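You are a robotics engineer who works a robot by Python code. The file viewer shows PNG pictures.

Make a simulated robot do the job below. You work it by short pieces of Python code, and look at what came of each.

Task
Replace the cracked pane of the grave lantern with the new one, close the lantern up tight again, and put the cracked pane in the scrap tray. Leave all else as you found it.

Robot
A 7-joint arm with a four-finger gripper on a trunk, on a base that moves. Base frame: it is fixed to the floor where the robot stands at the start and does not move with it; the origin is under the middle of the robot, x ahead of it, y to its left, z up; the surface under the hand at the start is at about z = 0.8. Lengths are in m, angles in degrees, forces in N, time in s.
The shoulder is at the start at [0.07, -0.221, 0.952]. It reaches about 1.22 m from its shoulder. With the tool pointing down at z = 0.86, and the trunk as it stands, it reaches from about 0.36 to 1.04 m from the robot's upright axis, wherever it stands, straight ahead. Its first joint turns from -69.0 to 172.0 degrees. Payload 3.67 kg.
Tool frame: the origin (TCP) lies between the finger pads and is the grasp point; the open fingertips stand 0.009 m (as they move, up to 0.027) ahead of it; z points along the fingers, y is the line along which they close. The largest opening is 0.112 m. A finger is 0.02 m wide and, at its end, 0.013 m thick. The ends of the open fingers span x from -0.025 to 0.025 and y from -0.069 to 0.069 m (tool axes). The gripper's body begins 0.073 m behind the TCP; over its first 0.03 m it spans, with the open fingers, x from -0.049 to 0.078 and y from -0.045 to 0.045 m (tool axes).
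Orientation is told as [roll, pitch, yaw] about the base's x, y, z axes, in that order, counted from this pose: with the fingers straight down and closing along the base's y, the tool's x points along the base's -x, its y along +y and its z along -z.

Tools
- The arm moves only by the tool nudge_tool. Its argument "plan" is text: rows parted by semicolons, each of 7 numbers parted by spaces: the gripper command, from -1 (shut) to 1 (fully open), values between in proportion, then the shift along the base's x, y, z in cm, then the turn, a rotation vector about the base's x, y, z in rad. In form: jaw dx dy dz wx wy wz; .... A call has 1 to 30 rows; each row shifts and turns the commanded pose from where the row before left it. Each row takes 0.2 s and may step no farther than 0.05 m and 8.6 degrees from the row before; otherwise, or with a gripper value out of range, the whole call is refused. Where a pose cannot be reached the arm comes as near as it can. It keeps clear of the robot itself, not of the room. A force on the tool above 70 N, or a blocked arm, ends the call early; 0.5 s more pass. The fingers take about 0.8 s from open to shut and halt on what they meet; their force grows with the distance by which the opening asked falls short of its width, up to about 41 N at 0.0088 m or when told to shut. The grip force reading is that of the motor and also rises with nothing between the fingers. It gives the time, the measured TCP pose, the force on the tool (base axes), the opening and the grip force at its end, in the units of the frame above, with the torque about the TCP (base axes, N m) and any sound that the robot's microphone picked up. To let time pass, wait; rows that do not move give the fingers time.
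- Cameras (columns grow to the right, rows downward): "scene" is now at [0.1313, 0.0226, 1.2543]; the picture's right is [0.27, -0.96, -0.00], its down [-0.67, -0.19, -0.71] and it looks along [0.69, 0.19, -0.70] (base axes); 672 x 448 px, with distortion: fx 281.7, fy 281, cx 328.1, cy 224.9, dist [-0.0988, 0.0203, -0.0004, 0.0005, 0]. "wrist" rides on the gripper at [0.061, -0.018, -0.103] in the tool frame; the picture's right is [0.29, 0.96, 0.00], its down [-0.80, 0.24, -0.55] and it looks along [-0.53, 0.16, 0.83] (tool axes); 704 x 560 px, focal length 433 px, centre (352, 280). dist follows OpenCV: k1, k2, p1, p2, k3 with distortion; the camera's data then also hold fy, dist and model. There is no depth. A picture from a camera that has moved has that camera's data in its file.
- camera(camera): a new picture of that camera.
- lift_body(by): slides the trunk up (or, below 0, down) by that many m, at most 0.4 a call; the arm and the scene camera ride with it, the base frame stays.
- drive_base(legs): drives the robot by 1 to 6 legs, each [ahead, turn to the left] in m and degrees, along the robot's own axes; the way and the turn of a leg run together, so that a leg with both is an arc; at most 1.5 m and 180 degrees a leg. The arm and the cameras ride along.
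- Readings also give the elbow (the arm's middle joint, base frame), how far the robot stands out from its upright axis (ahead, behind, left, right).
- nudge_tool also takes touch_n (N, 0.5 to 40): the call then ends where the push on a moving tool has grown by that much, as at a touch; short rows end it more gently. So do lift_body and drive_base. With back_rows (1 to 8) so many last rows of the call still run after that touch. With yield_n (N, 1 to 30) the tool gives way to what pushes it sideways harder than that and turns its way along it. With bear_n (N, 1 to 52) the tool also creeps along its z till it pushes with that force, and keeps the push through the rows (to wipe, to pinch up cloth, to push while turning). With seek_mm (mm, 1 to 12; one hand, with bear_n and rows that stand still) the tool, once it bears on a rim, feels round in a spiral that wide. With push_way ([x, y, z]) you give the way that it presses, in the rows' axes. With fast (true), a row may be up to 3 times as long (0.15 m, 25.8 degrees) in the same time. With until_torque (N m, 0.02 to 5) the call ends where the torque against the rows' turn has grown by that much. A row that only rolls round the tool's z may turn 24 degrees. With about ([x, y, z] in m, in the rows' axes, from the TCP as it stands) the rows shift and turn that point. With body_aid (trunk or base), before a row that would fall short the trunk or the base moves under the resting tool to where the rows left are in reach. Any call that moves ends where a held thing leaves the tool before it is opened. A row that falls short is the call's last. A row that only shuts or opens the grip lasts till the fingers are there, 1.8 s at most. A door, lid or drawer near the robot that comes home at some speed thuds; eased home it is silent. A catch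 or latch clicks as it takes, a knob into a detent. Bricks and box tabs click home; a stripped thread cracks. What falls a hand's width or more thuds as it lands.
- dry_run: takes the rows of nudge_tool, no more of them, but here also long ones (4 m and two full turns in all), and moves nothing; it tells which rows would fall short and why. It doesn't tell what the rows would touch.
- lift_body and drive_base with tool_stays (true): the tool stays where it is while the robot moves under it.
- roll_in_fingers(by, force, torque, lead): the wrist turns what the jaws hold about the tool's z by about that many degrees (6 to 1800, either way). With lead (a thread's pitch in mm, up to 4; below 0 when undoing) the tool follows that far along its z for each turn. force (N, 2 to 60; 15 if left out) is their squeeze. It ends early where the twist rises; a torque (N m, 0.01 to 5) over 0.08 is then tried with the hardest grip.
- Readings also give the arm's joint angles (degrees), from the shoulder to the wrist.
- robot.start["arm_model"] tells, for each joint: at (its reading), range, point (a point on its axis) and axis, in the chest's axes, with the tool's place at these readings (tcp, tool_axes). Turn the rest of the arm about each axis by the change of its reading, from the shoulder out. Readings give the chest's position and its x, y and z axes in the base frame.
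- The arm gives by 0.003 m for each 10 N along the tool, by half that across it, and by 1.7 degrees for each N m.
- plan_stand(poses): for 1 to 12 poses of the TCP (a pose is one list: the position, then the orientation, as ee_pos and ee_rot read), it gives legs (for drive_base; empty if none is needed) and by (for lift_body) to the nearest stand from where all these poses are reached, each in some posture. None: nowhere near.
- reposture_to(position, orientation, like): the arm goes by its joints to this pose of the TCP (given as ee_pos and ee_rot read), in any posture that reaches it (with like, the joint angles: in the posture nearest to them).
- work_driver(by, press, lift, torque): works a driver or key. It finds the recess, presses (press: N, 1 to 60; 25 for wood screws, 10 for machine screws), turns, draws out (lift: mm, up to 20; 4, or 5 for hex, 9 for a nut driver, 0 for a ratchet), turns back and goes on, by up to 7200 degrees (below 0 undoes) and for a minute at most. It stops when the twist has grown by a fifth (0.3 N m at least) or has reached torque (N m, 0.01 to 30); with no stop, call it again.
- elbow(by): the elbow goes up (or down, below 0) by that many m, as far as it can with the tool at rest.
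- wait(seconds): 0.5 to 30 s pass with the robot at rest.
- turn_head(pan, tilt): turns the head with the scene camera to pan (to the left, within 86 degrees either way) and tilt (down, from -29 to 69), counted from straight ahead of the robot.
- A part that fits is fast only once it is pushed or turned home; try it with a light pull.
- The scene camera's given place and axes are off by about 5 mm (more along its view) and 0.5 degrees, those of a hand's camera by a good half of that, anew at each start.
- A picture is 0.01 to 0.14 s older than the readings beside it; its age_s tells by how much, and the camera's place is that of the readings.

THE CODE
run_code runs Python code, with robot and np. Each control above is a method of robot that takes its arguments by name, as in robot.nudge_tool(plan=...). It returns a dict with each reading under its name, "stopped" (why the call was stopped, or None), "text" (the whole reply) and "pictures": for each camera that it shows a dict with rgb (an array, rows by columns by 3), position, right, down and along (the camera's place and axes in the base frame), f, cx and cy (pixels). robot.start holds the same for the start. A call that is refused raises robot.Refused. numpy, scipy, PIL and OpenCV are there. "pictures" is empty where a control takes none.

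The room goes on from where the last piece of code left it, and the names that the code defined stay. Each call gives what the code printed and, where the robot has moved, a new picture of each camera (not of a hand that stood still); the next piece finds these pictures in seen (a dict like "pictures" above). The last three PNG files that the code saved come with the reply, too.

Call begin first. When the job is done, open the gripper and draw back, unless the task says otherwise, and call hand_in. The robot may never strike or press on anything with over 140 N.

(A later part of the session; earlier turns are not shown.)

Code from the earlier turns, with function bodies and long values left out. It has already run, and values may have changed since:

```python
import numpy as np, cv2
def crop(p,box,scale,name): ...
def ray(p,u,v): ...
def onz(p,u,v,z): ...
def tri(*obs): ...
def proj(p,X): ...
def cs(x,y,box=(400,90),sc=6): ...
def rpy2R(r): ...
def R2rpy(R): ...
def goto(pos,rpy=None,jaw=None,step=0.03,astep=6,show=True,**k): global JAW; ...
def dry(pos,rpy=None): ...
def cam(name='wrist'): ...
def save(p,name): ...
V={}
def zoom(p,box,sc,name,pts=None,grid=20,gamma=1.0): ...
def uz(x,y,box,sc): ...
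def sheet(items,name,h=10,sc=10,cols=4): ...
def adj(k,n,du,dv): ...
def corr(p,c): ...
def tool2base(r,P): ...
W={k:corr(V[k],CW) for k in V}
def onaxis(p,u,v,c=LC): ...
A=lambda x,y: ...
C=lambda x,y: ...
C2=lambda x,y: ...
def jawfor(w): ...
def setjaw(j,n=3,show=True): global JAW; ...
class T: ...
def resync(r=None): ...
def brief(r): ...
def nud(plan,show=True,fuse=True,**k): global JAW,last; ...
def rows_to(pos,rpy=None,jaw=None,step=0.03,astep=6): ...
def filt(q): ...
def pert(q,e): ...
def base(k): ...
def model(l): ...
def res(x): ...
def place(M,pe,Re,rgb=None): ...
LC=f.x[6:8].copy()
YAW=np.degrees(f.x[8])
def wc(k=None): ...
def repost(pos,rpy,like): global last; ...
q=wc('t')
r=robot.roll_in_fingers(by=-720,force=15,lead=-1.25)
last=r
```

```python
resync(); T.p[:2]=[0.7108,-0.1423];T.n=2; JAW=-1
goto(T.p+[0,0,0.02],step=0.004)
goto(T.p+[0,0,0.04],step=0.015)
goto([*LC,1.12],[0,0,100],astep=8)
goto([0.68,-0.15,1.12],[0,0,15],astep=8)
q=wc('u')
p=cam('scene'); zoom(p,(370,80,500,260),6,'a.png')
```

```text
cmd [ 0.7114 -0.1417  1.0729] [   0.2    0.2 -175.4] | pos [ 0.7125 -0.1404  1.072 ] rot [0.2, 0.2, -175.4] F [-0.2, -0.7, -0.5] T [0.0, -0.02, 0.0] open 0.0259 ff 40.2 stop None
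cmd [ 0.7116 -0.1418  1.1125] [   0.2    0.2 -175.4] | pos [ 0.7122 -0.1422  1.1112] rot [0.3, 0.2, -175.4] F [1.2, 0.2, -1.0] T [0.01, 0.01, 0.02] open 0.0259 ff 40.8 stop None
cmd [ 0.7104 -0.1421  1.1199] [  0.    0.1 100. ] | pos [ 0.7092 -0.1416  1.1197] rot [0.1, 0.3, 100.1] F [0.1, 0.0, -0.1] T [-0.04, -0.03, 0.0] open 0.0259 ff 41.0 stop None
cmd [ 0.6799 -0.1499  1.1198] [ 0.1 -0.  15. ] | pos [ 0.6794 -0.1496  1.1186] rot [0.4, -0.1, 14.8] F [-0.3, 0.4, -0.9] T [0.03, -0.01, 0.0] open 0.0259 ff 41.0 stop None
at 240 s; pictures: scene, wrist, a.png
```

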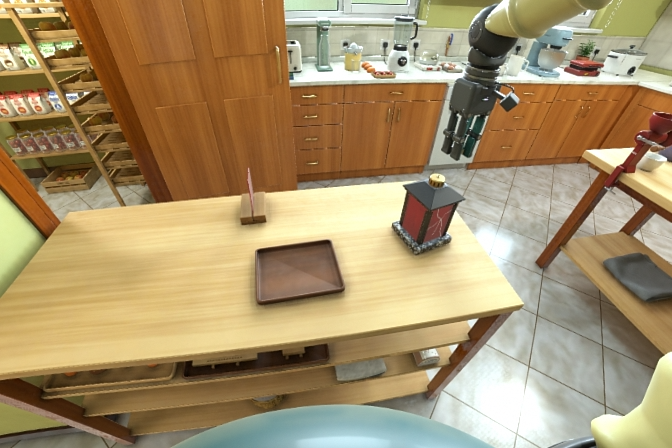

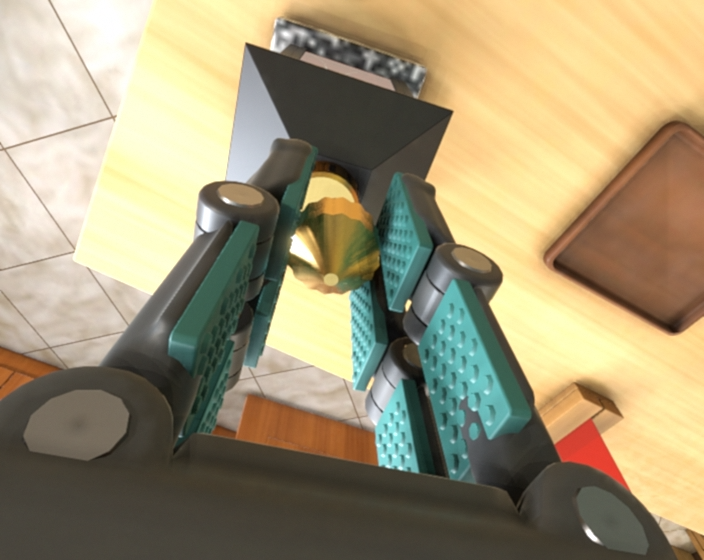

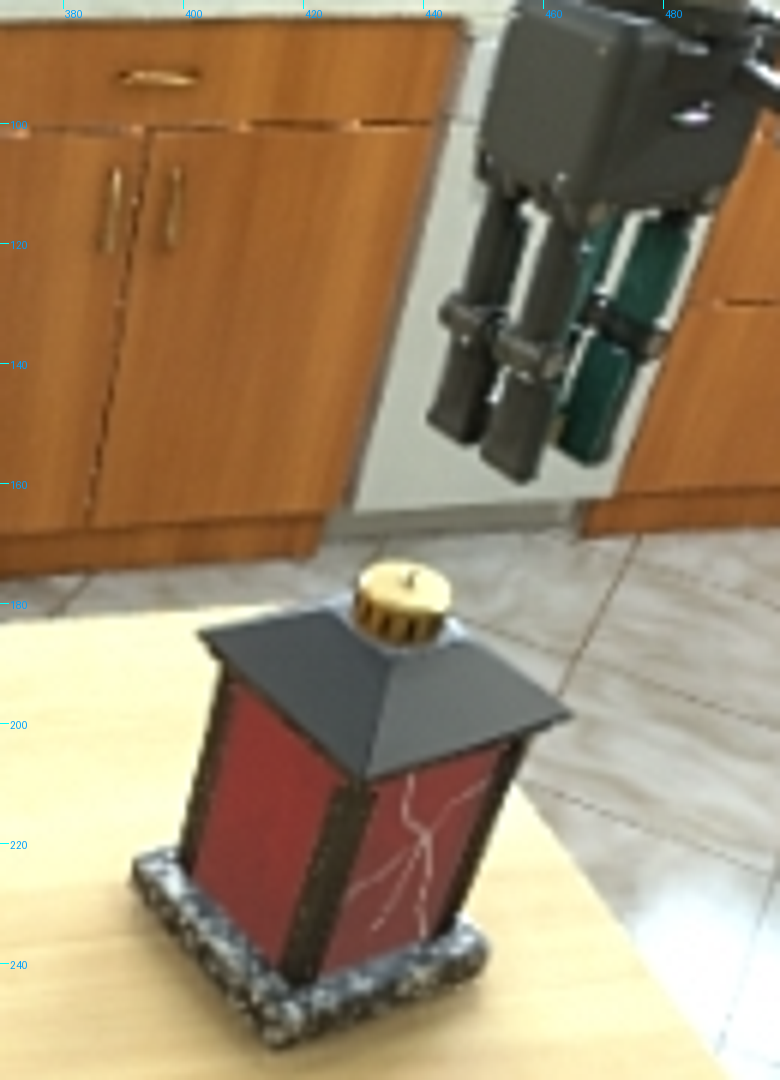

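```python
FP=np.array([0.85,0.19])
goto([0.72,0.0,1.13],[0,0,15])
goto([*FP,1.05],[0,0,15])
goto([*FP,0.86],[0,0,15])
goto([*FP,0.842],[0,0,15],step=0.006)
print(last['joint angles'],last['elbow'])
r=nud([[JAW,0,0,-0.1,0,0,0]]*16,touch_n=2.5)
r=robot.wait(seconds=0.5);last=r;brief(r);print(r.get('mean force'))
```

```text
cmd [0.7198 0.0002 1.1299] [ 0.1 -0.  15. ] | pos [0.7189 0.0012 1.1293] rot [0.4, -0.1, 14.9] F [0.3, 1.1, 0.1] T [0.03, -0.01, -0.02] open 0.0259 ff 40.6 stop None
cmd [0.8499 0.1903 1.05  ] [-0. -0. 15.] | pos [0.8493 0.1921 1.0499] rot [0.0, -0.3, 14.9] F [-0.1, -0.2, -0.6] T [-0.02, -0.01, -0.02] open 0.0259 ff 40.4 stop None
cmd [0.8501 0.1903 0.8599] [ 0. -0. 15.] | pos [0.8505 0.1923 0.8591] rot [0.1, -0.3, 14.9] F [-0.4, -0.2, -0.6] T [-0.01, -0.01, 0.02] open 0.0259 ff 41.0 stop None
cmd [0.8501 0.1901 0.842 ] [ 0.  0. 15.] | pos [0.8513 0.1907 0.8419] rot [-0.3, -0.1, 14.9] F [-0.1, -0.5, -0.2] T [-0.02, -0.02, 0.02] open 0.0259 ff 40.7 stop None
[127.1, -4.2, 15.4, 84.7, -14.6, -43.8, 7.6] [0.5154, 0.0655, 1.3848]
cmd [0.8501 0.1901 0.8335] [ 0.  0. 15.] | pos [0.8506 0.1907 0.8335] rot [-0.3, -0.1, 14.9] F [0.3, -0.1, 0.5] T [-0.02, 0.01, 0.03] open 0.0259 ff 41.0 stop stopped in row 12: the force on the tool changed by as much as was asked; the commanded pose now lies on the row's line, as far along as the tool got
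cmd [0.8501 0.1901 0.8335] [ 0.  0. 15.] | pos [0.8506 0.1907 0.8335] rot [-0.3, -0.1, 14.9] F [-0.2, 0.9, 0.7] T [0.02, 0.01, -0.02] open 0.0259 ff 40.7 stop None
[-0.14, 0.41, 0.64]
at 251 s; pictures: scene, wrist
```

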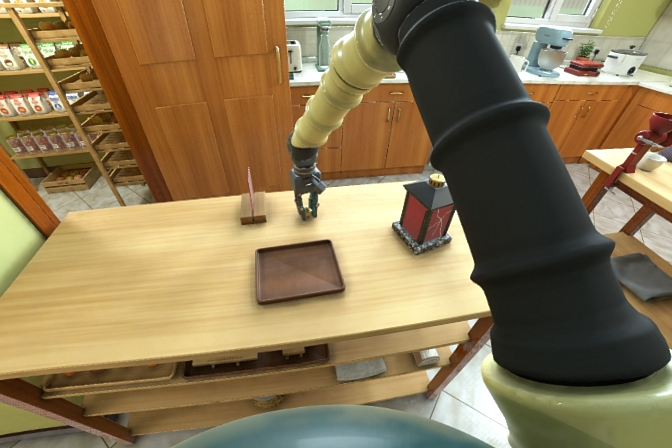

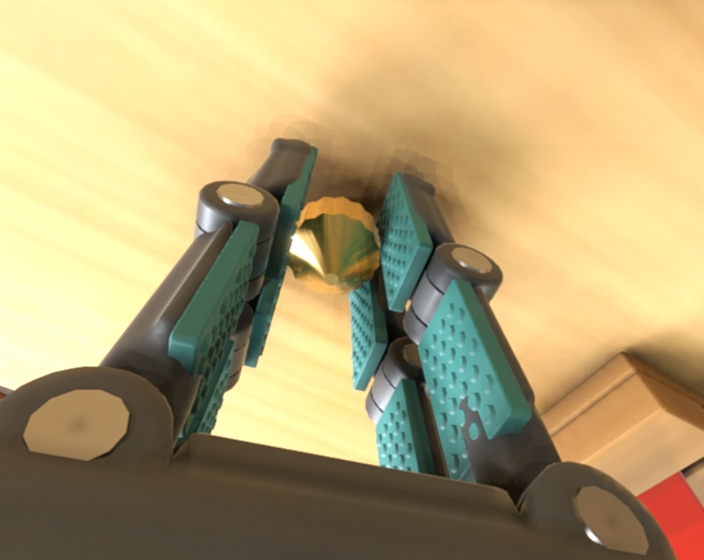

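```python
FZ=T.p[2]; FPc=T.p.copy()
nud([[jawfor(w),0,0,0,0,0,0] for w in (0.02,0.024,0.027,0.030,0.034,0.04,0.045)])
goto(T.p+[0,0,0.04],step=0.01)
goto([FP[0]-0.02,FP[1],0.93],step=0.02)
q=wc('fin')
```

```text
cmd [0.8501 0.1901 0.8335] [ 0.  0. 15.] | pos [0.8507 0.191  0.8331] rot [-0.2, 0.0, 14.9] F [-0.1, -0.5, -0.6] T [0.01, 0.0, 0.0] open 0.0446 ff 0.0 stop None
  >> mean force: [0.13, -0.04, 0.25]
cmd [0.8499 0.1906 0.8735] [-0.  0. 15.] | pos [0.8492 0.1929 0.8734] rot [-0.2, 0.0, 14.9] F [-0.4, 0.6, -0.4] T [0.0, 0.0, 0.02] open 0.0446 ff 0.1 stop None
cmd [0.8302 0.1901 0.93  ] [-0. -0. 15.] | pos [0.8314 0.1907 0.9302] rot [-0.2, -0.1, 14.9] F [0.5, 0.6, 0.6] T [0.01, 0.01, -0.02] open 0.0446 ff 0.1 stop None
at 256 s; pictures: scene, wrist
```

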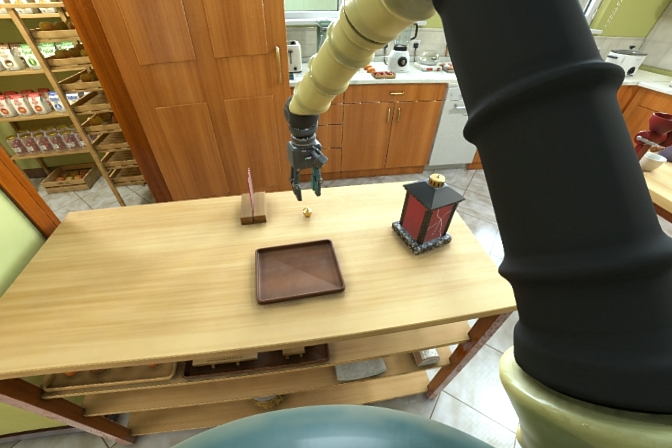

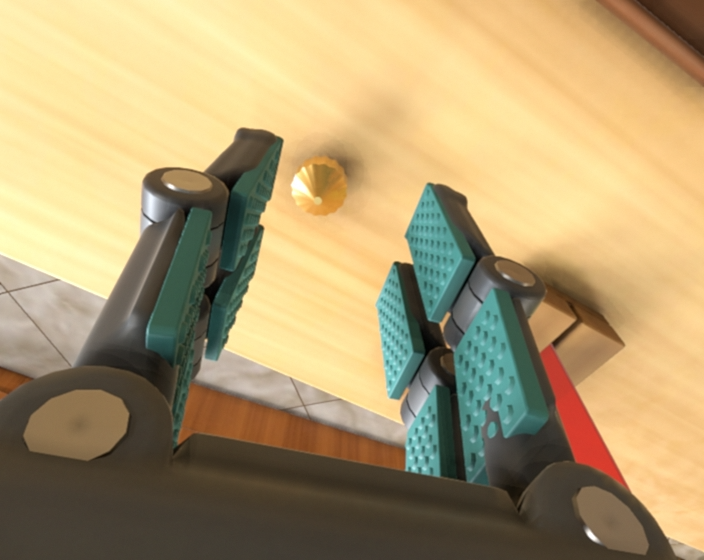

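```python
goto([0.85,0.2,1.02],step=0.03,jaw=1)
dry([0.93,0.24,1.0],[0,0,85])
goto([0.93,0.24,1.0],[0,0,75],astep=8); q=wc('n1'); save(V['n1'],'a.png'); print(last['joint angles'])
goto([0.90,0.30,1.04],[0,0,30],astep=8); q=wc('n2'); save(V['n2'],'b.png'); print(last['joint angles'])
goto([0.90,0.385,1.04],[0,0,0],astep=8); q=wc('n3'); print(last['joint angles'])
```

```text
cmd [0.8501 0.2002 1.0199] [-0.1 -0.  15. ] | pos [0.851  0.2016 1.0194] rot [-0.2, 0.0, 14.9] F [0.1, -0.3, 0.5] T [0.02, 0.03, -0.03] open 0.1116 ff 0.0 stop None
every row is in reach
cmd [0.9299 0.2399 0.9998] [-0.  0. 75.] | pos [0.9295 0.2393 0.9988] rot [-0.1, 0.2, 75.1] F [1.4, -0.1, 0.0] T [-0.01, -0.01, 0.01] open 0.1116 ff 0.0 stop None
[125.2, 0.5, 31.1, 64.6, -27.8, -67.5, -45.7]
cmd [0.8999 0.2999 1.04  ] [-0. -0. 30.] | pos [0.8992 0.2995 1.0398] rot [-0.3, 0.0, 30.1] F [0.5, -0.2, 0.4] T [0.0, 0.01, 0.02] open 0.1116 ff 0.0 stop None
[131.5, -7.9, 24.1, 66.0, -14.4, -67.0, -3.2]
cmd [0.9    0.3852 1.0401] [-0.  0. -0.] | pos [0.8998 0.3873 1.0407] rot [-0.1, 0.2, -0.1] F [0.1, 0.6, -0.2] T [-0.02, 0.0, -0.01] open 0.1116 ff 0.1 stop None
[129.0, -15.1, 23.6, 57.6, -9.8, -70.7, 28.9]
at 262 s; pictures: scene, wrist, a.png, b.png
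```

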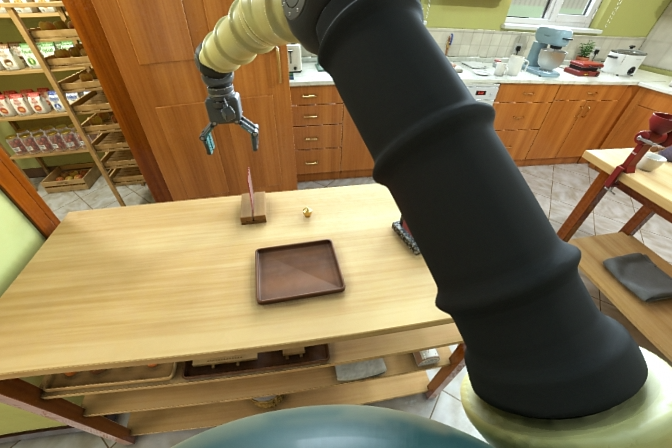

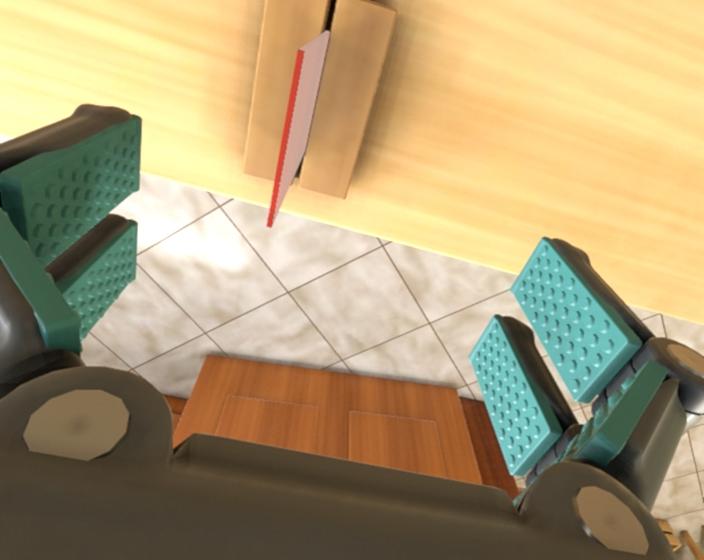

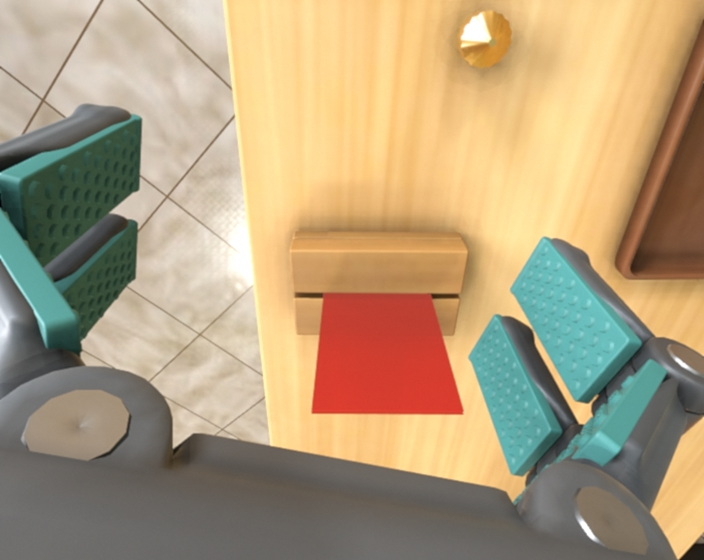

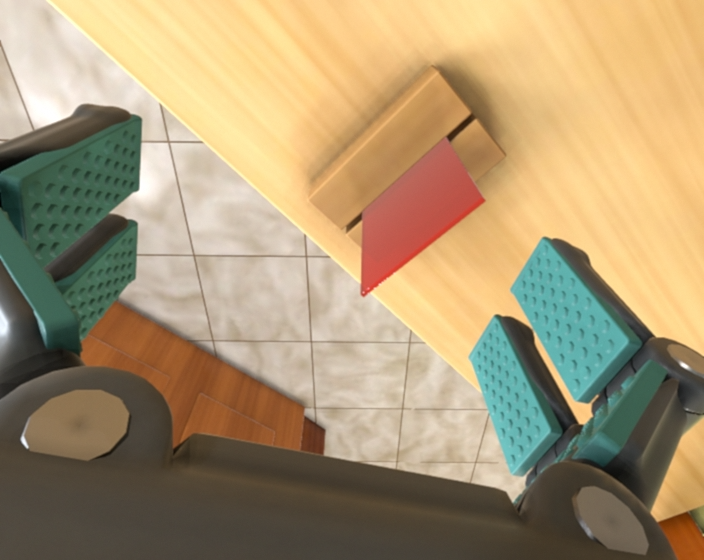

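```python
print('near top',tri((W['n1'],463,413),(W['n2'],485,200),(W['n3'],300.5,50)))
print('far top',tri((W['n1'],312,413),(W['n2'],363,295),(W['n3'],269,227)))
print('near low',tri((W['n1'],431,294),(W['n2'],446,139),(W['n3'],328,31)))
print('far low',tri((W['n1'],323,294),(W['n2'],364,210)))
goto([0.80,0.15,1.12],[0,0,15])
goto([0.70,-0.10,1.14],[0,0,15])
repost([0.69,-0.147,1.14],[0,0,15],[150,40,40,100,-55,-75,10])
goto([0.69,-0.147,1.08],[0,0,15],step=0.02)
q=wc('v'); zoom(q,(220,80,460,320),4,'a.png',pts=[[*LC,1.01],[*LC,1.016]])
```

```text
near top (array([0.8601, 0.3581, 0.9494]), [0.0008, 0.0008, 0.0012])
far top (array([0.9406, 0.3606, 0.949 ]), [0.0008, 0.0001, 0.0008])
near low (array([0.8594, 0.3631, 0.8325]), [0.0001, 0.0013, 0.0013])
far low (array([0.9409, 0.3655, 0.8315]), [0.0013, 0.0013])
cmd [0.8    0.1499 1.1199] [ 0.  0. 15.] | pos [0.8001 0.1488 1.1187] rot [0.0, 0.0, 14.8] F [-0.5, 0.7, -0.6] T [0.03, -0.01, 0.01] open 0.1116 ff 0.0 stop None
cmd [ 0.6999 -0.0999  1.1401] [ 0.  0. 15.] | pos [ 0.699  -0.0995  1.1405] rot [0.1, 0.0, 15.3] F [0.7, 0.3, 0.1] T [-0.01, -0.02, 0.02] open 0.1116 ff 0.1 stop None
cmd [ 0.69  -0.147  1.14 ] [ 0.  0. 15.] | pos [ 0.6894 -0.1457  1.1414] rot [0.2, 0.1, 15.2] F [-0.3, 0.6, -0.2] T [-0.02, 0.01, -0.02] open 0.1116 ff 0.1 stop None
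[154.3, 48.5, 31.4, 102.3, -53.9, -81.6, 14.0] [0.2592, -0.3524, 1.4105]
cmd [ 0.6899 -0.1468  1.0798] [ 0.1  0.  15.1] | pos [ 0.6895 -0.1459  1.0785] rot [0.4, 0.2, 15.4] F [0.2, 0.8, -0.1] T [-0.01, 0.0, 0.04] open 0.1116 ff 0.0 stop None
at 270 s; pictures: scene, wrist, a.png
```

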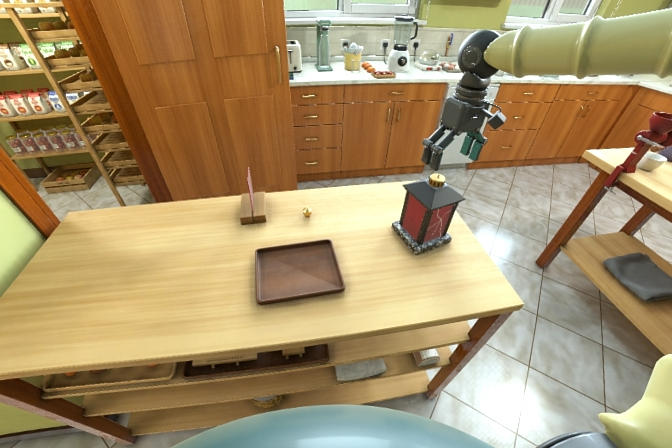

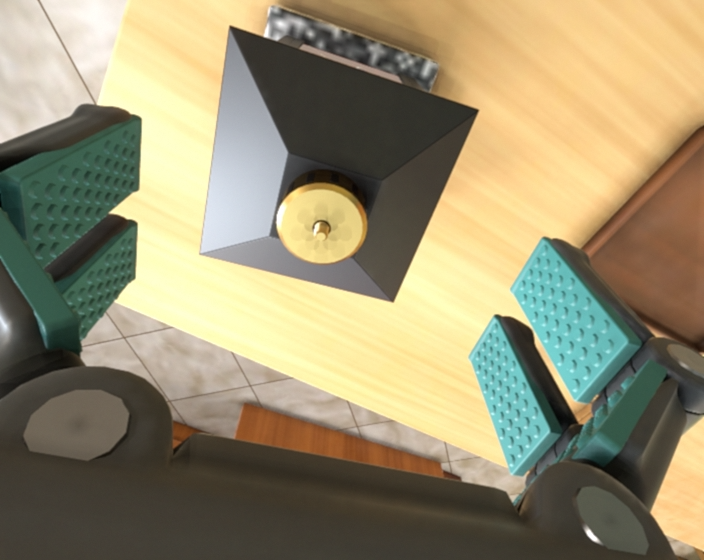

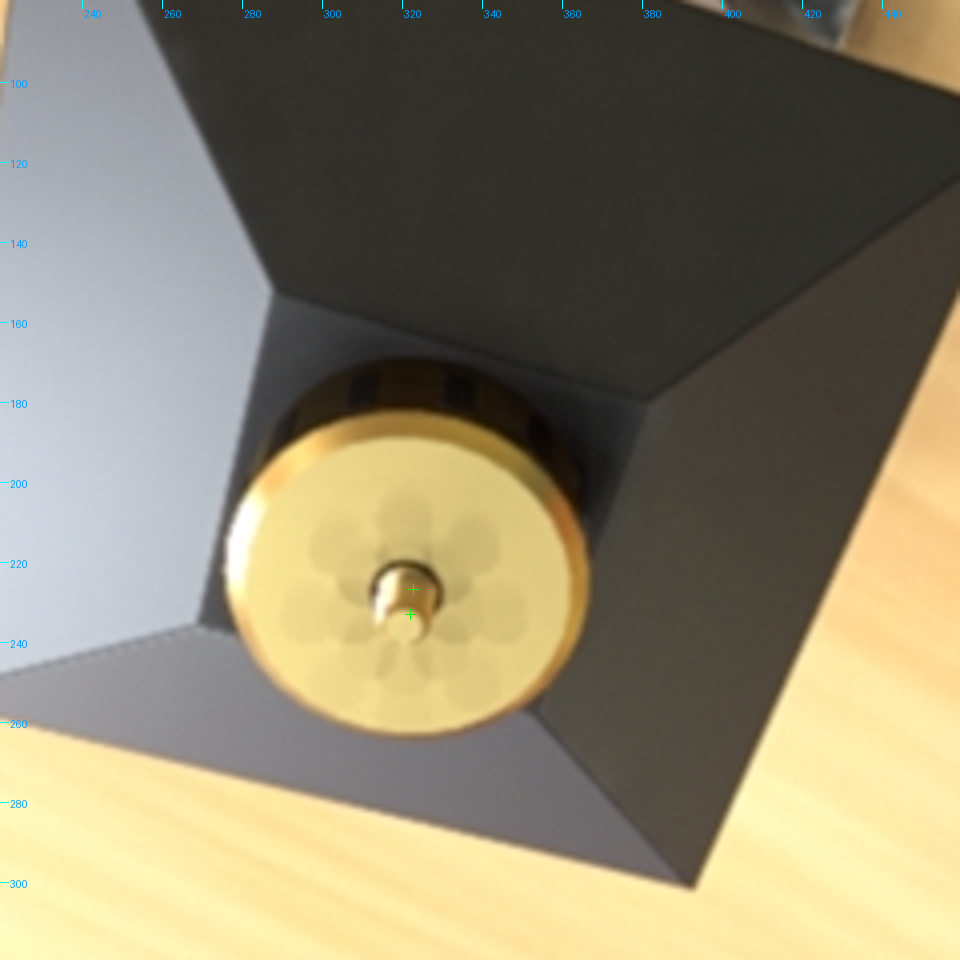

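```python
goto([LC[0]-0.0005,LC[1]-0.0003,1.06],[0,0,15],step=0.015,jaw=jawfor(0.058))
goto([LC[0]-0.0005,LC[1]-0.0003,1.021],[0,0,15],step=0.006)
q=wc('w'); zoom(q,(180,130,480,430),3,'a.png',pts=[[*LC,1.01],[*LC,1.018]])
```

```text
cmd [ 0.7103 -0.1425  1.0597] [ 0.  0. 15.] | pos [ 0.7108 -0.1424  1.058 ] rot [0.3, 0.0, 14.6] F [-0.4, 0.3, 0.4] T [0.01, -0.06, -0.01] open 0.0578 ff 0.1 stop None
cmd [ 0.7101 -0.1426  1.0212] [ 0. -0. 15.] | pos [ 0.7097 -0.1433  1.0224] rot [0.2, 0.0, 14.6] F [-0.2, 0.1, 0.3] T [-0.02, -0.01, 0.0] open 0.0578 ff 0.0 stop None
at 273 s; pictures: scene, wrist, a.png
```

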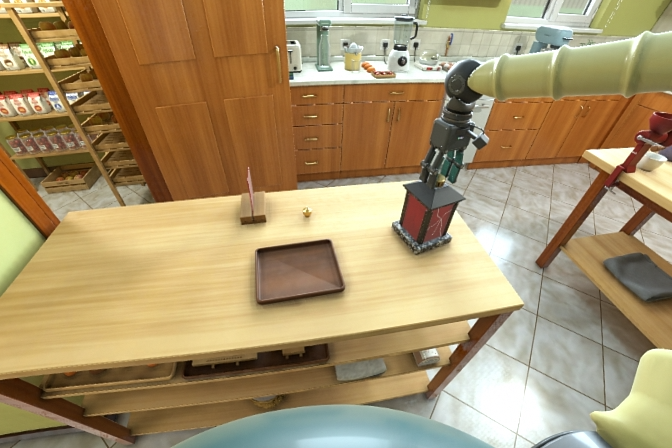

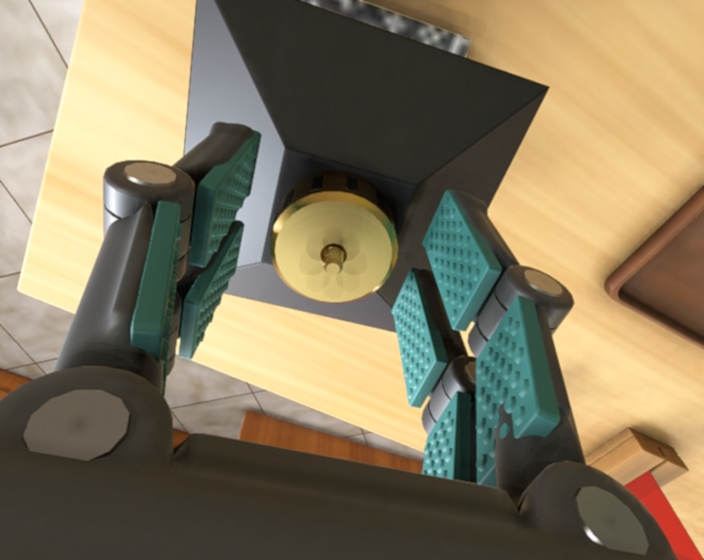

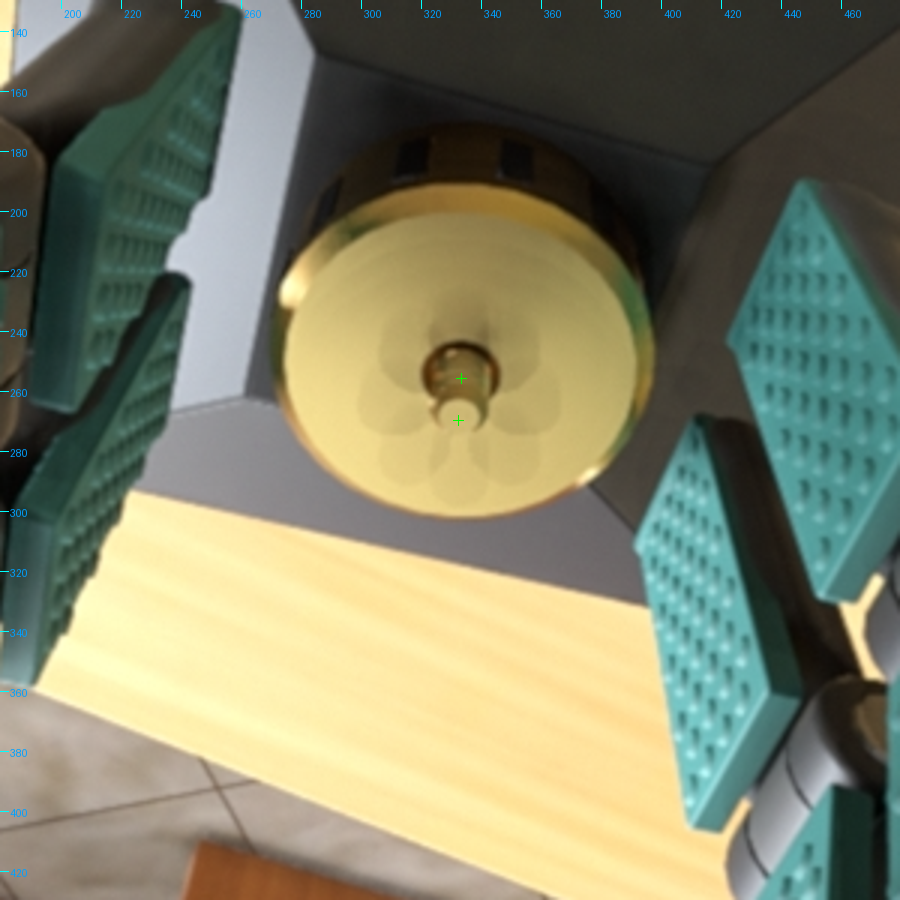

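```python
nud([[jawfor(w),0,0,0,0,0,0] for w in (0.05,0.044,0.040,0.036,0.033,0.030,0.030,0.030)])
RG=(T.p.copy(),T.R.copy()); q=wc('x')
for i in range(3):
    r=nud([[JAW,0,0,0.2,0,0,0]]*3,touch_n=10)
    if r['stopped']: break
q=wc('y')
```

```text
cmd [ 0.7101 -0.1426  1.0212] [ 0. -0. 15.] | pos [ 0.71   -0.1437  1.0225] rot [0.0, 0.1, 14.7] F [2.0, 0.5, 0.6] T [0.0, -0.06, 0.01] open 0.0357 ff 22.6 stop None
  >> mean force: [0.47, 0.16, 0.26]
cmd [ 0.7101 -0.1425  1.0272] [ 0. -0. 15.] | pos [ 0.7097 -0.1423  1.0271] rot [0.0, 0.1, 14.7] F [0.4, 0.1, -1.2] T [0.02, 0.0, -0.01] open 0.0357 ff 22.8 stop None
cmd [ 0.7103 -0.1424  1.0329] [ 0. -0. 15.] | pos [ 0.7119 -0.1415  1.0305] rot [0.0, 0.2, 14.7] F [-0.3, -0.6, -1.9] T [0.0, 0.02, -0.02] open 0.0357 ff 23.0 stop None
cmd [ 0.7103 -0.1426  1.039 ] [ 0. -0. 15.] | pos [ 0.7102 -0.1442  1.0403] rot [0.1, 0.1, 14.7] F [0.6, 0.8, -1.8] T [0.03, 0.03, -0.02] open 0.0357 ff 22.5 stop None
at 278 s; pictures: scene, wrist
```

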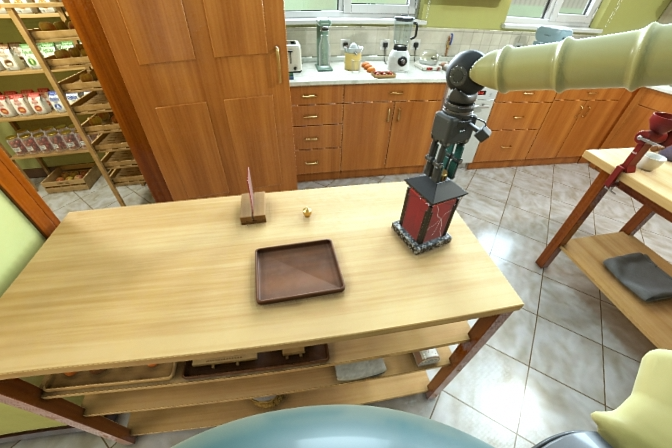

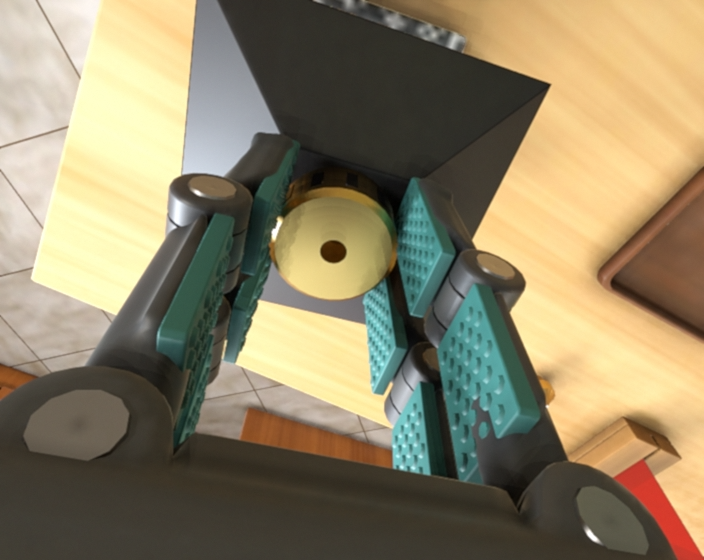

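```python
r=nud([[JAW,0,0,0.4,0,0,0]]*15,touch_n=8)
r=nud([[JAW,0,0,1.0,0,0,0]]*4,touch_n=8)
p=cam('scene'); zoom(p,(370,110,500,260),7,'a.png',gamma=0.7)
```

```text
cmd [ 0.7104 -0.1425  1.0991] [ 0.   0.  14.9] | pos [ 0.7115 -0.1419  1.0994] rot [0.0, 0.2, 14.7] F [-0.2, -0.1, -1.5] T [-0.01, -0.03, 0.0] open 0.0357 ff 22.6 stop None
cmd [ 0.7102 -0.1426  1.139 ] [ 0.   0.  14.9] | pos [ 0.7089 -0.1431  1.1385] rot [0.0, 0.2, 14.7] F [-0.3, 0.1, -1.9] T [0.0, 0.0, -0.01] open 0.0357 ff 23.0 stop None
at 284 s; pictures: scene, wrist, a.png
```

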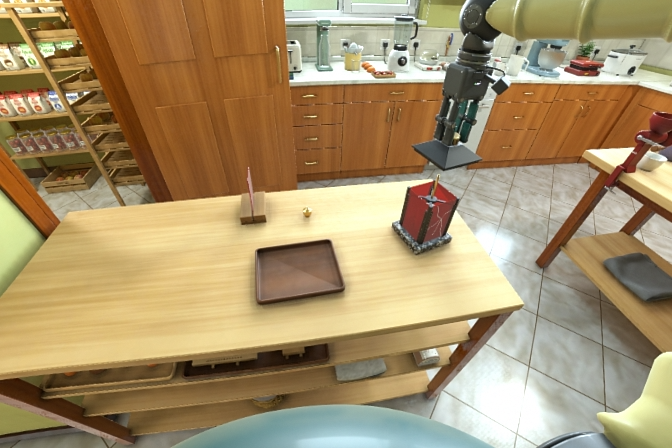

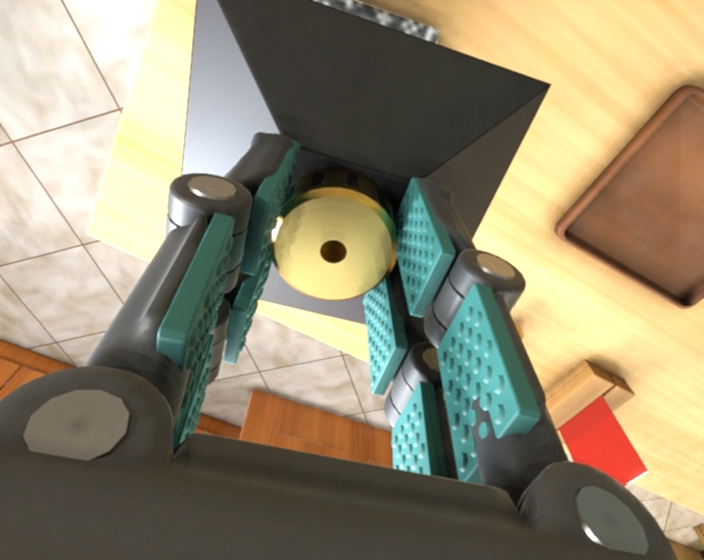

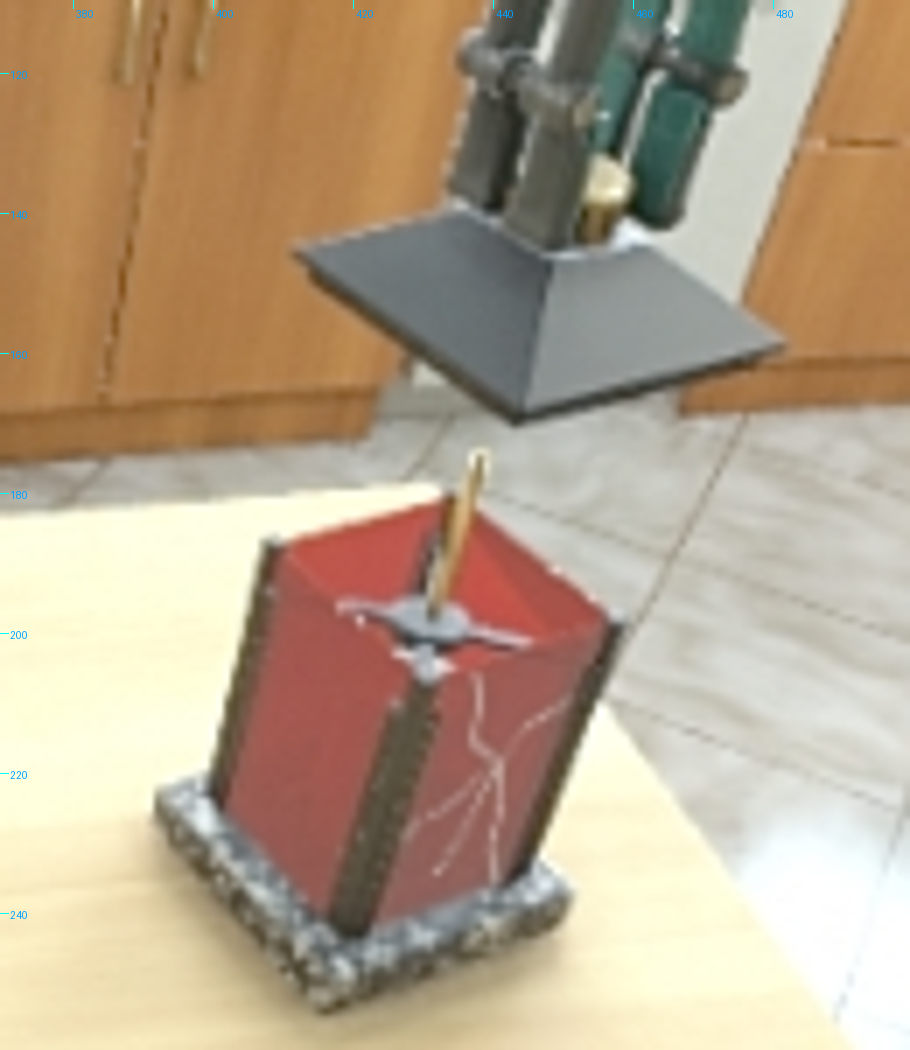

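```python
RP=np.array([0.87,0.035])
goto([*RP,1.139],step=0.02)
goto([*RP,0.90],step=0.02)
print(last['joint angles'],last['elbow'])
r=nud([[JAW,0,0,-0.3,0,0,0]]*7,touch_n=3)
if not r['stopped']: r=nud([[JAW,0,0,-0.1,0,0,0]]*25,touch_n=3)
r=robot.wait(seconds=0.5);last=r;brief(r);print(r.get('mean force'))
```

```text
cmd [0.8699 0.0352 1.1391] [ 0.   0.1 14.9] | pos [0.8685 0.0371 1.1399] rot [-0.1, 0.2, 14.7] F [-0.2, 0.9, -1.7] T [0.0, 0.01, -0.02] open 0.0357 ff 22.4 stop None
cmd [0.8701 0.0349 0.9001] [ 0.   0.1 14.9] | pos [0.871  0.0344 0.9012] rot [0.0, 0.2, 14.7] F [-0.5, -0.3, -1.1] T [0.02, -0.04, -0.01] open 0.0357 ff 22.2 stop None
[122.4, 25.3, 37.3, 84.3, -52.4, -61.3, 19.6] [0.5001, -0.1833, 1.3323]
cmd [0.8702 0.0349 0.8792] [ 0.   0.1 14.9] | pos [0.8707 0.0348 0.8799] rot [-0.1, 0.2, 14.7] F [0.4, 0.0, -1.9] T [-0.02, -0.01, 0.0] open 0.0357 ff 22.7 stop None
cmd [0.8702 0.0349 0.869 ] [ 0.   0.1 14.9] | pos [0.8716 0.035  0.869 ] rot [0.0, 0.2, 14.7] F [0.1, 0.5, -1.8] T [0.02, -0.01, -0.02] open 0.0357 ff 23.0 stop stopped in row 14: the force on the tool changed by as much as was asked; the commanded pose now lies on the row's line, as far along as the tool got
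cmd [0.8702 0.0349 0.869 ] [ 0.   0.1 14.9] | pos [0.87   0.0343 0.8688] rot [0.0, 0.2, 14.7] F [-0.8, 0.1, -1.4] T [-0.01, 0.0, 0.03] open 0.0357 ff 22.4 stop None
[-0.03, -0.33, -1.61]
at 295 s; pictures: scene, wrist
```

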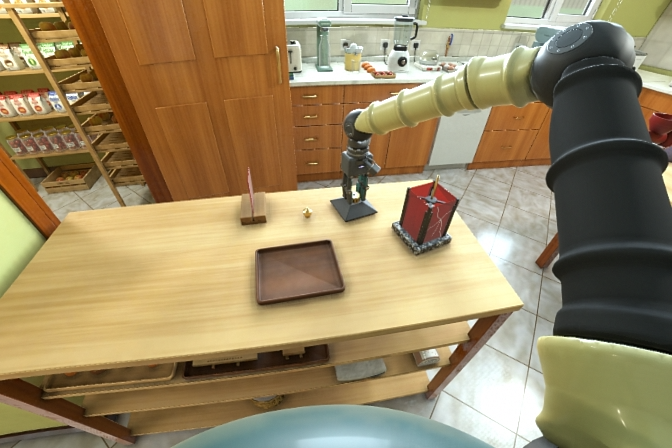

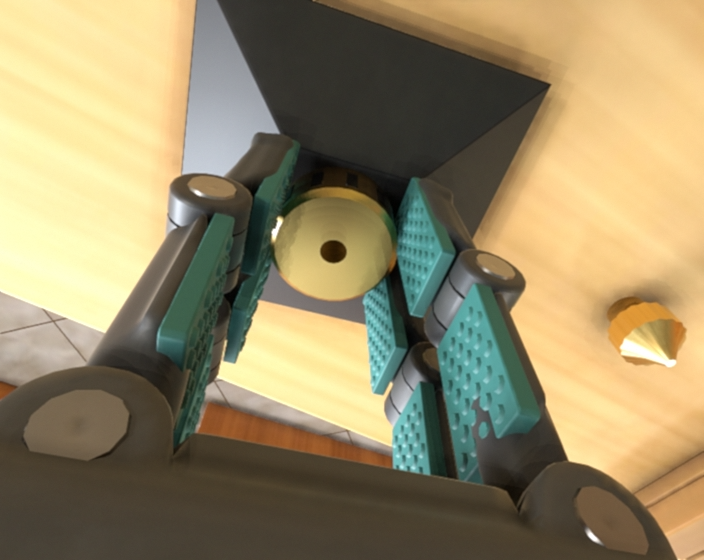

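```python
for i in range(4):
    r=nud([[JAW,0,0,-0.05,0,0,0],[JAW,0,0,0,0,0,0],[JAW,0,0,0,0,0,0],[JAW,0,0,0,0,0,0]])
    if r['mean force'][2]>-0.5: break
RPc=(T.p.copy(),T.R.copy())
nud([[jawfor(w),0,0,0,0,0,0] for w in (0.034,0.038,0.042,0.048,0.056,0.056)])
q=wc('roofdown'); save(V['roofdown'],'a.png')
goto(T.p+[0,0,0.04],step=0.01)
goto([0.85,0.03,1.10],step=0.03)
goto([0.69,-0.147,1.10],[0,0,15],jaw=1)
q=wc('o1'); print(last['joint angles'])
```

```text
cmd [0.8702 0.0349 0.8685] [ 0.   0.1 14.9] | pos [0.87   0.0352 0.8693] rot [0.0, 0.2, 14.7] F [-0.7, 0.3, 0.0] T [-0.09, 0.07, -0.01] open 0.0357 ff 22.6 stop None
  >> mean force: [-0.29, -0.01, 0.19]
cmd [0.8702 0.0349 0.8685] [ 0.   0.1 14.9] | pos [0.8699 0.0345 0.8677] rot [0.0, -0.2, 14.7] F [-0.1, 0.8, -0.1] T [-0.02, 0.0, -0.01] open 0.0556 ff 0.1 stop None
  >> mean force: [0.08, -0.22, 0.03]
cmd [0.8702 0.0352 0.9083] [ 0.   0.  14.8] | pos [0.8705 0.0361 0.9075] rot [0.0, -0.2, 14.7] F [-0.1, -1.1, -0.6] T [0.0, 0.0, 0.01] open 0.0556 ff 0.2 stop None
cmd [0.8498 0.0299 1.1002] [ 0.   0.  14.8] | pos [0.8491 0.0293 1.1009] rot [0.0, -0.3, 14.7] F [0.5, -1.0, 0.1] T [0.03, 0.01, 0.02] open 0.0556 ff 0.0 stop None
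cmd [ 0.6899 -0.1468  1.1   ] [ 0. -0. 15.] | pos [ 0.6895 -0.1456  1.0998] rot [0.2, -0.3, 15.2] F [0.7, 0.4, 0.0] T [-0.02, 0.01, 0.01] open 0.1117 ff 0.2 stop None
[153.5, 48.6, 28.7, 104.8, -55.3, -77.1, 14.7]
at 303 s; pictures: scene, wrist, a.png
```

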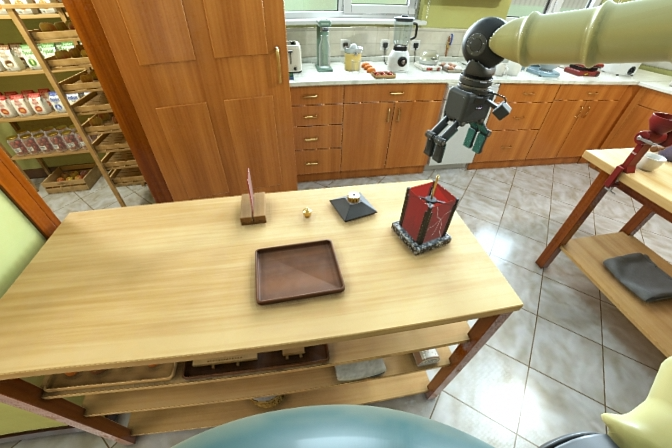

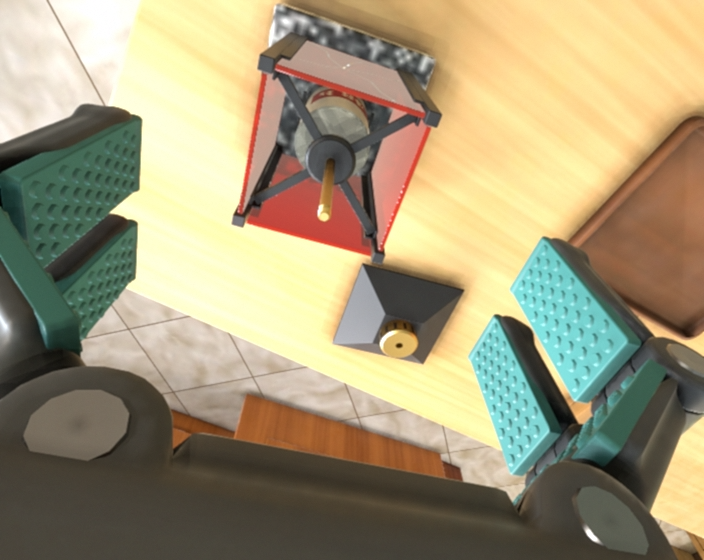

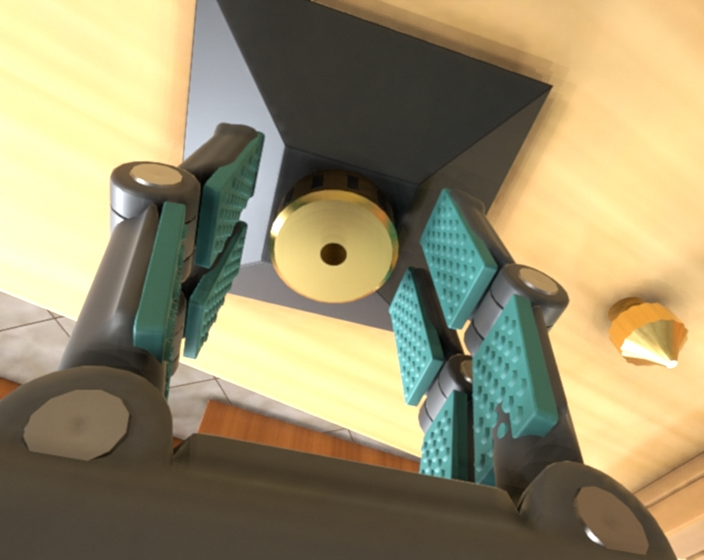

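```python
ex=np.array([np.cos(np.radians(YAW)),np.sin(np.radians(YAW)),0]);ey=np.array([-ex[1],ex[0],0]);ez=np.array([0,0,1.])
def L2B(a,b,z): return np.array([*LC,0])+a*ex+b*ey+z*ez
def B2L(P): d=np.array(P)-np.array([*LC,0]); return np.array([d@ex,d@ey,d[2]])
goto(L2B(-0.085,0,1.06),[0,0,15]); goto(L2B(-0.085,0,1.0),[0,0,15],step=0.015); q=wc('o2'); save(V['o2'],'a.png')
goto(L2B(-0.085,0,1.06),[0,0,15])
goto(L2B(-0.046,0,1.06),[0,0,-75],astep=8,jaw=jawfor(0.06)); q=wc('o3'); save(V['o3'],'b.png'); print(last['joint angles'])
goto(L2B(-0.046,0,1.06),[0,0,15],astep=8)
goto(L2B(-0.046,0,1.06),[0,0,105],astep=8); q=wc('o4'); print(last['joint angles'])
```

```text
cmd [ 0.6284 -0.1644  1.0598] [ 0. -0. 15.] | pos [ 0.6267 -0.164   1.0582] rot [0.1, -0.2, 15.2] F [-0.2, 0.9, 1.0] T [-0.03, 0.03, 0.01] open 0.1117 ff 0.0 stop None
cmd [ 0.6287 -0.1644  1.    ] [ 0.  0. 15.] | pos [ 0.6291 -0.1646  0.9996] rot [0.2, 0.0, 15.2] F [-0.6, 0.7, -0.2] T [-0.02, -0.01, -0.03] open 0.1117 ff 0.1 stop None
cmd [ 0.6286 -0.1644  1.0601] [ 0. -0. 15.] | pos [ 0.6287 -0.1648  1.061 ] rot [0.3, -0.1, 15.2] F [-0.4, -0.3, 0.8] T [-0.01, -0.02, 0.0] open 0.1117 ff 0.1 stop None
cmd [ 0.6661 -0.1541  1.0601] [  0.   0. -75.] | pos [ 0.6648 -0.1534  1.0614] rot [0.0, 0.3, -75.1] F [0.8, 0.0, 0.2] T [-0.04, 0.0, -0.01] open 0.0593 ff 0.1 stop None
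[160.0, 39.3, 11.9, 109.4, -46.3, -63.9, 97.8]
cmd [ 0.6663 -0.1542  1.06  ] [ 0.  0. 15.] | pos [ 0.6657 -0.1537  1.0606] rot [0.0, 0.2, 15.0] F [-0.5, 0.0, -0.2] T [0.01, 0.03, -0.02] open 0.0593 ff 0.1 stop None
cmd [ 0.6663 -0.1542  1.06  ] [ -0.  -0. 105.] | pos [ 0.6666 -0.1524  1.062 ] rot [-0.2, -0.2, 105.2] F [-0.4, 0.2, 0.3] T [-0.03, 0.05, -0.03] open 0.0593 ff 0.1 stop None
[146.4, 58.3, 39.2, 109.5, -65.1, -82.4, -68.9]
at 315 s; pictures: scene, wrist, a.png, b.png
```

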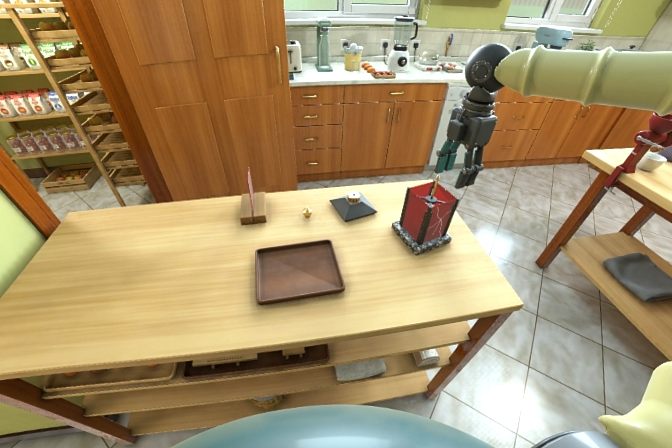

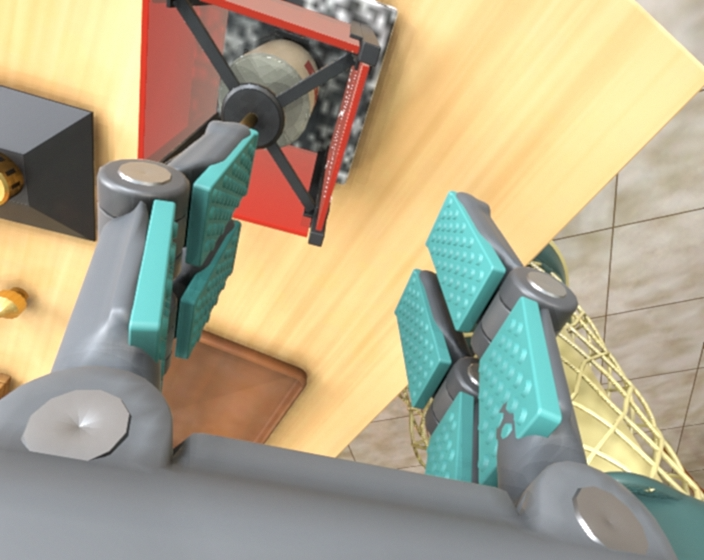

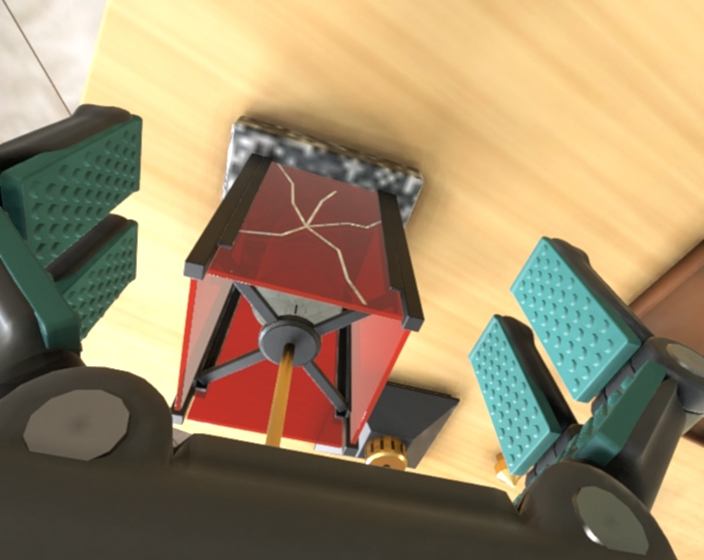

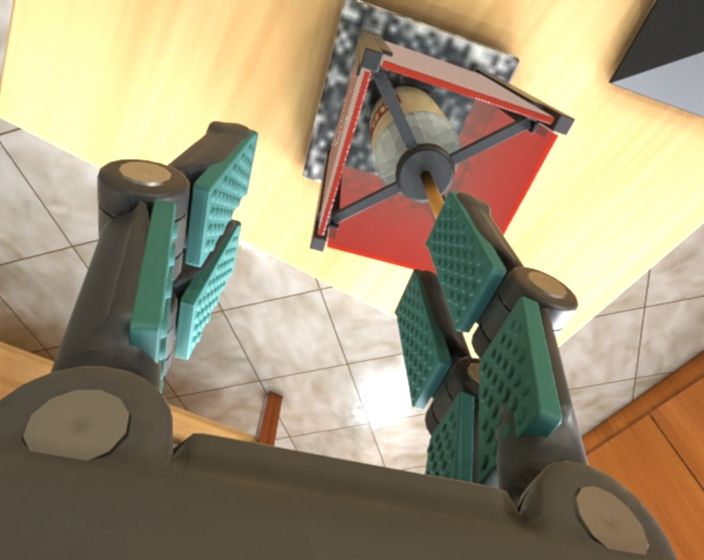

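```python
zoom(W['o2'],(170,200,440,380),4,'a.png',gamma=0.7)
zoom(W['o3'],(280,20,440,270),4,'b.png',gamma=0.7)
zoom(W['o4'],(260,20,420,270),4,'c.png',gamma=0.7)
```

```text
at 315 s; pictures: a.png, b.png, c.png
```

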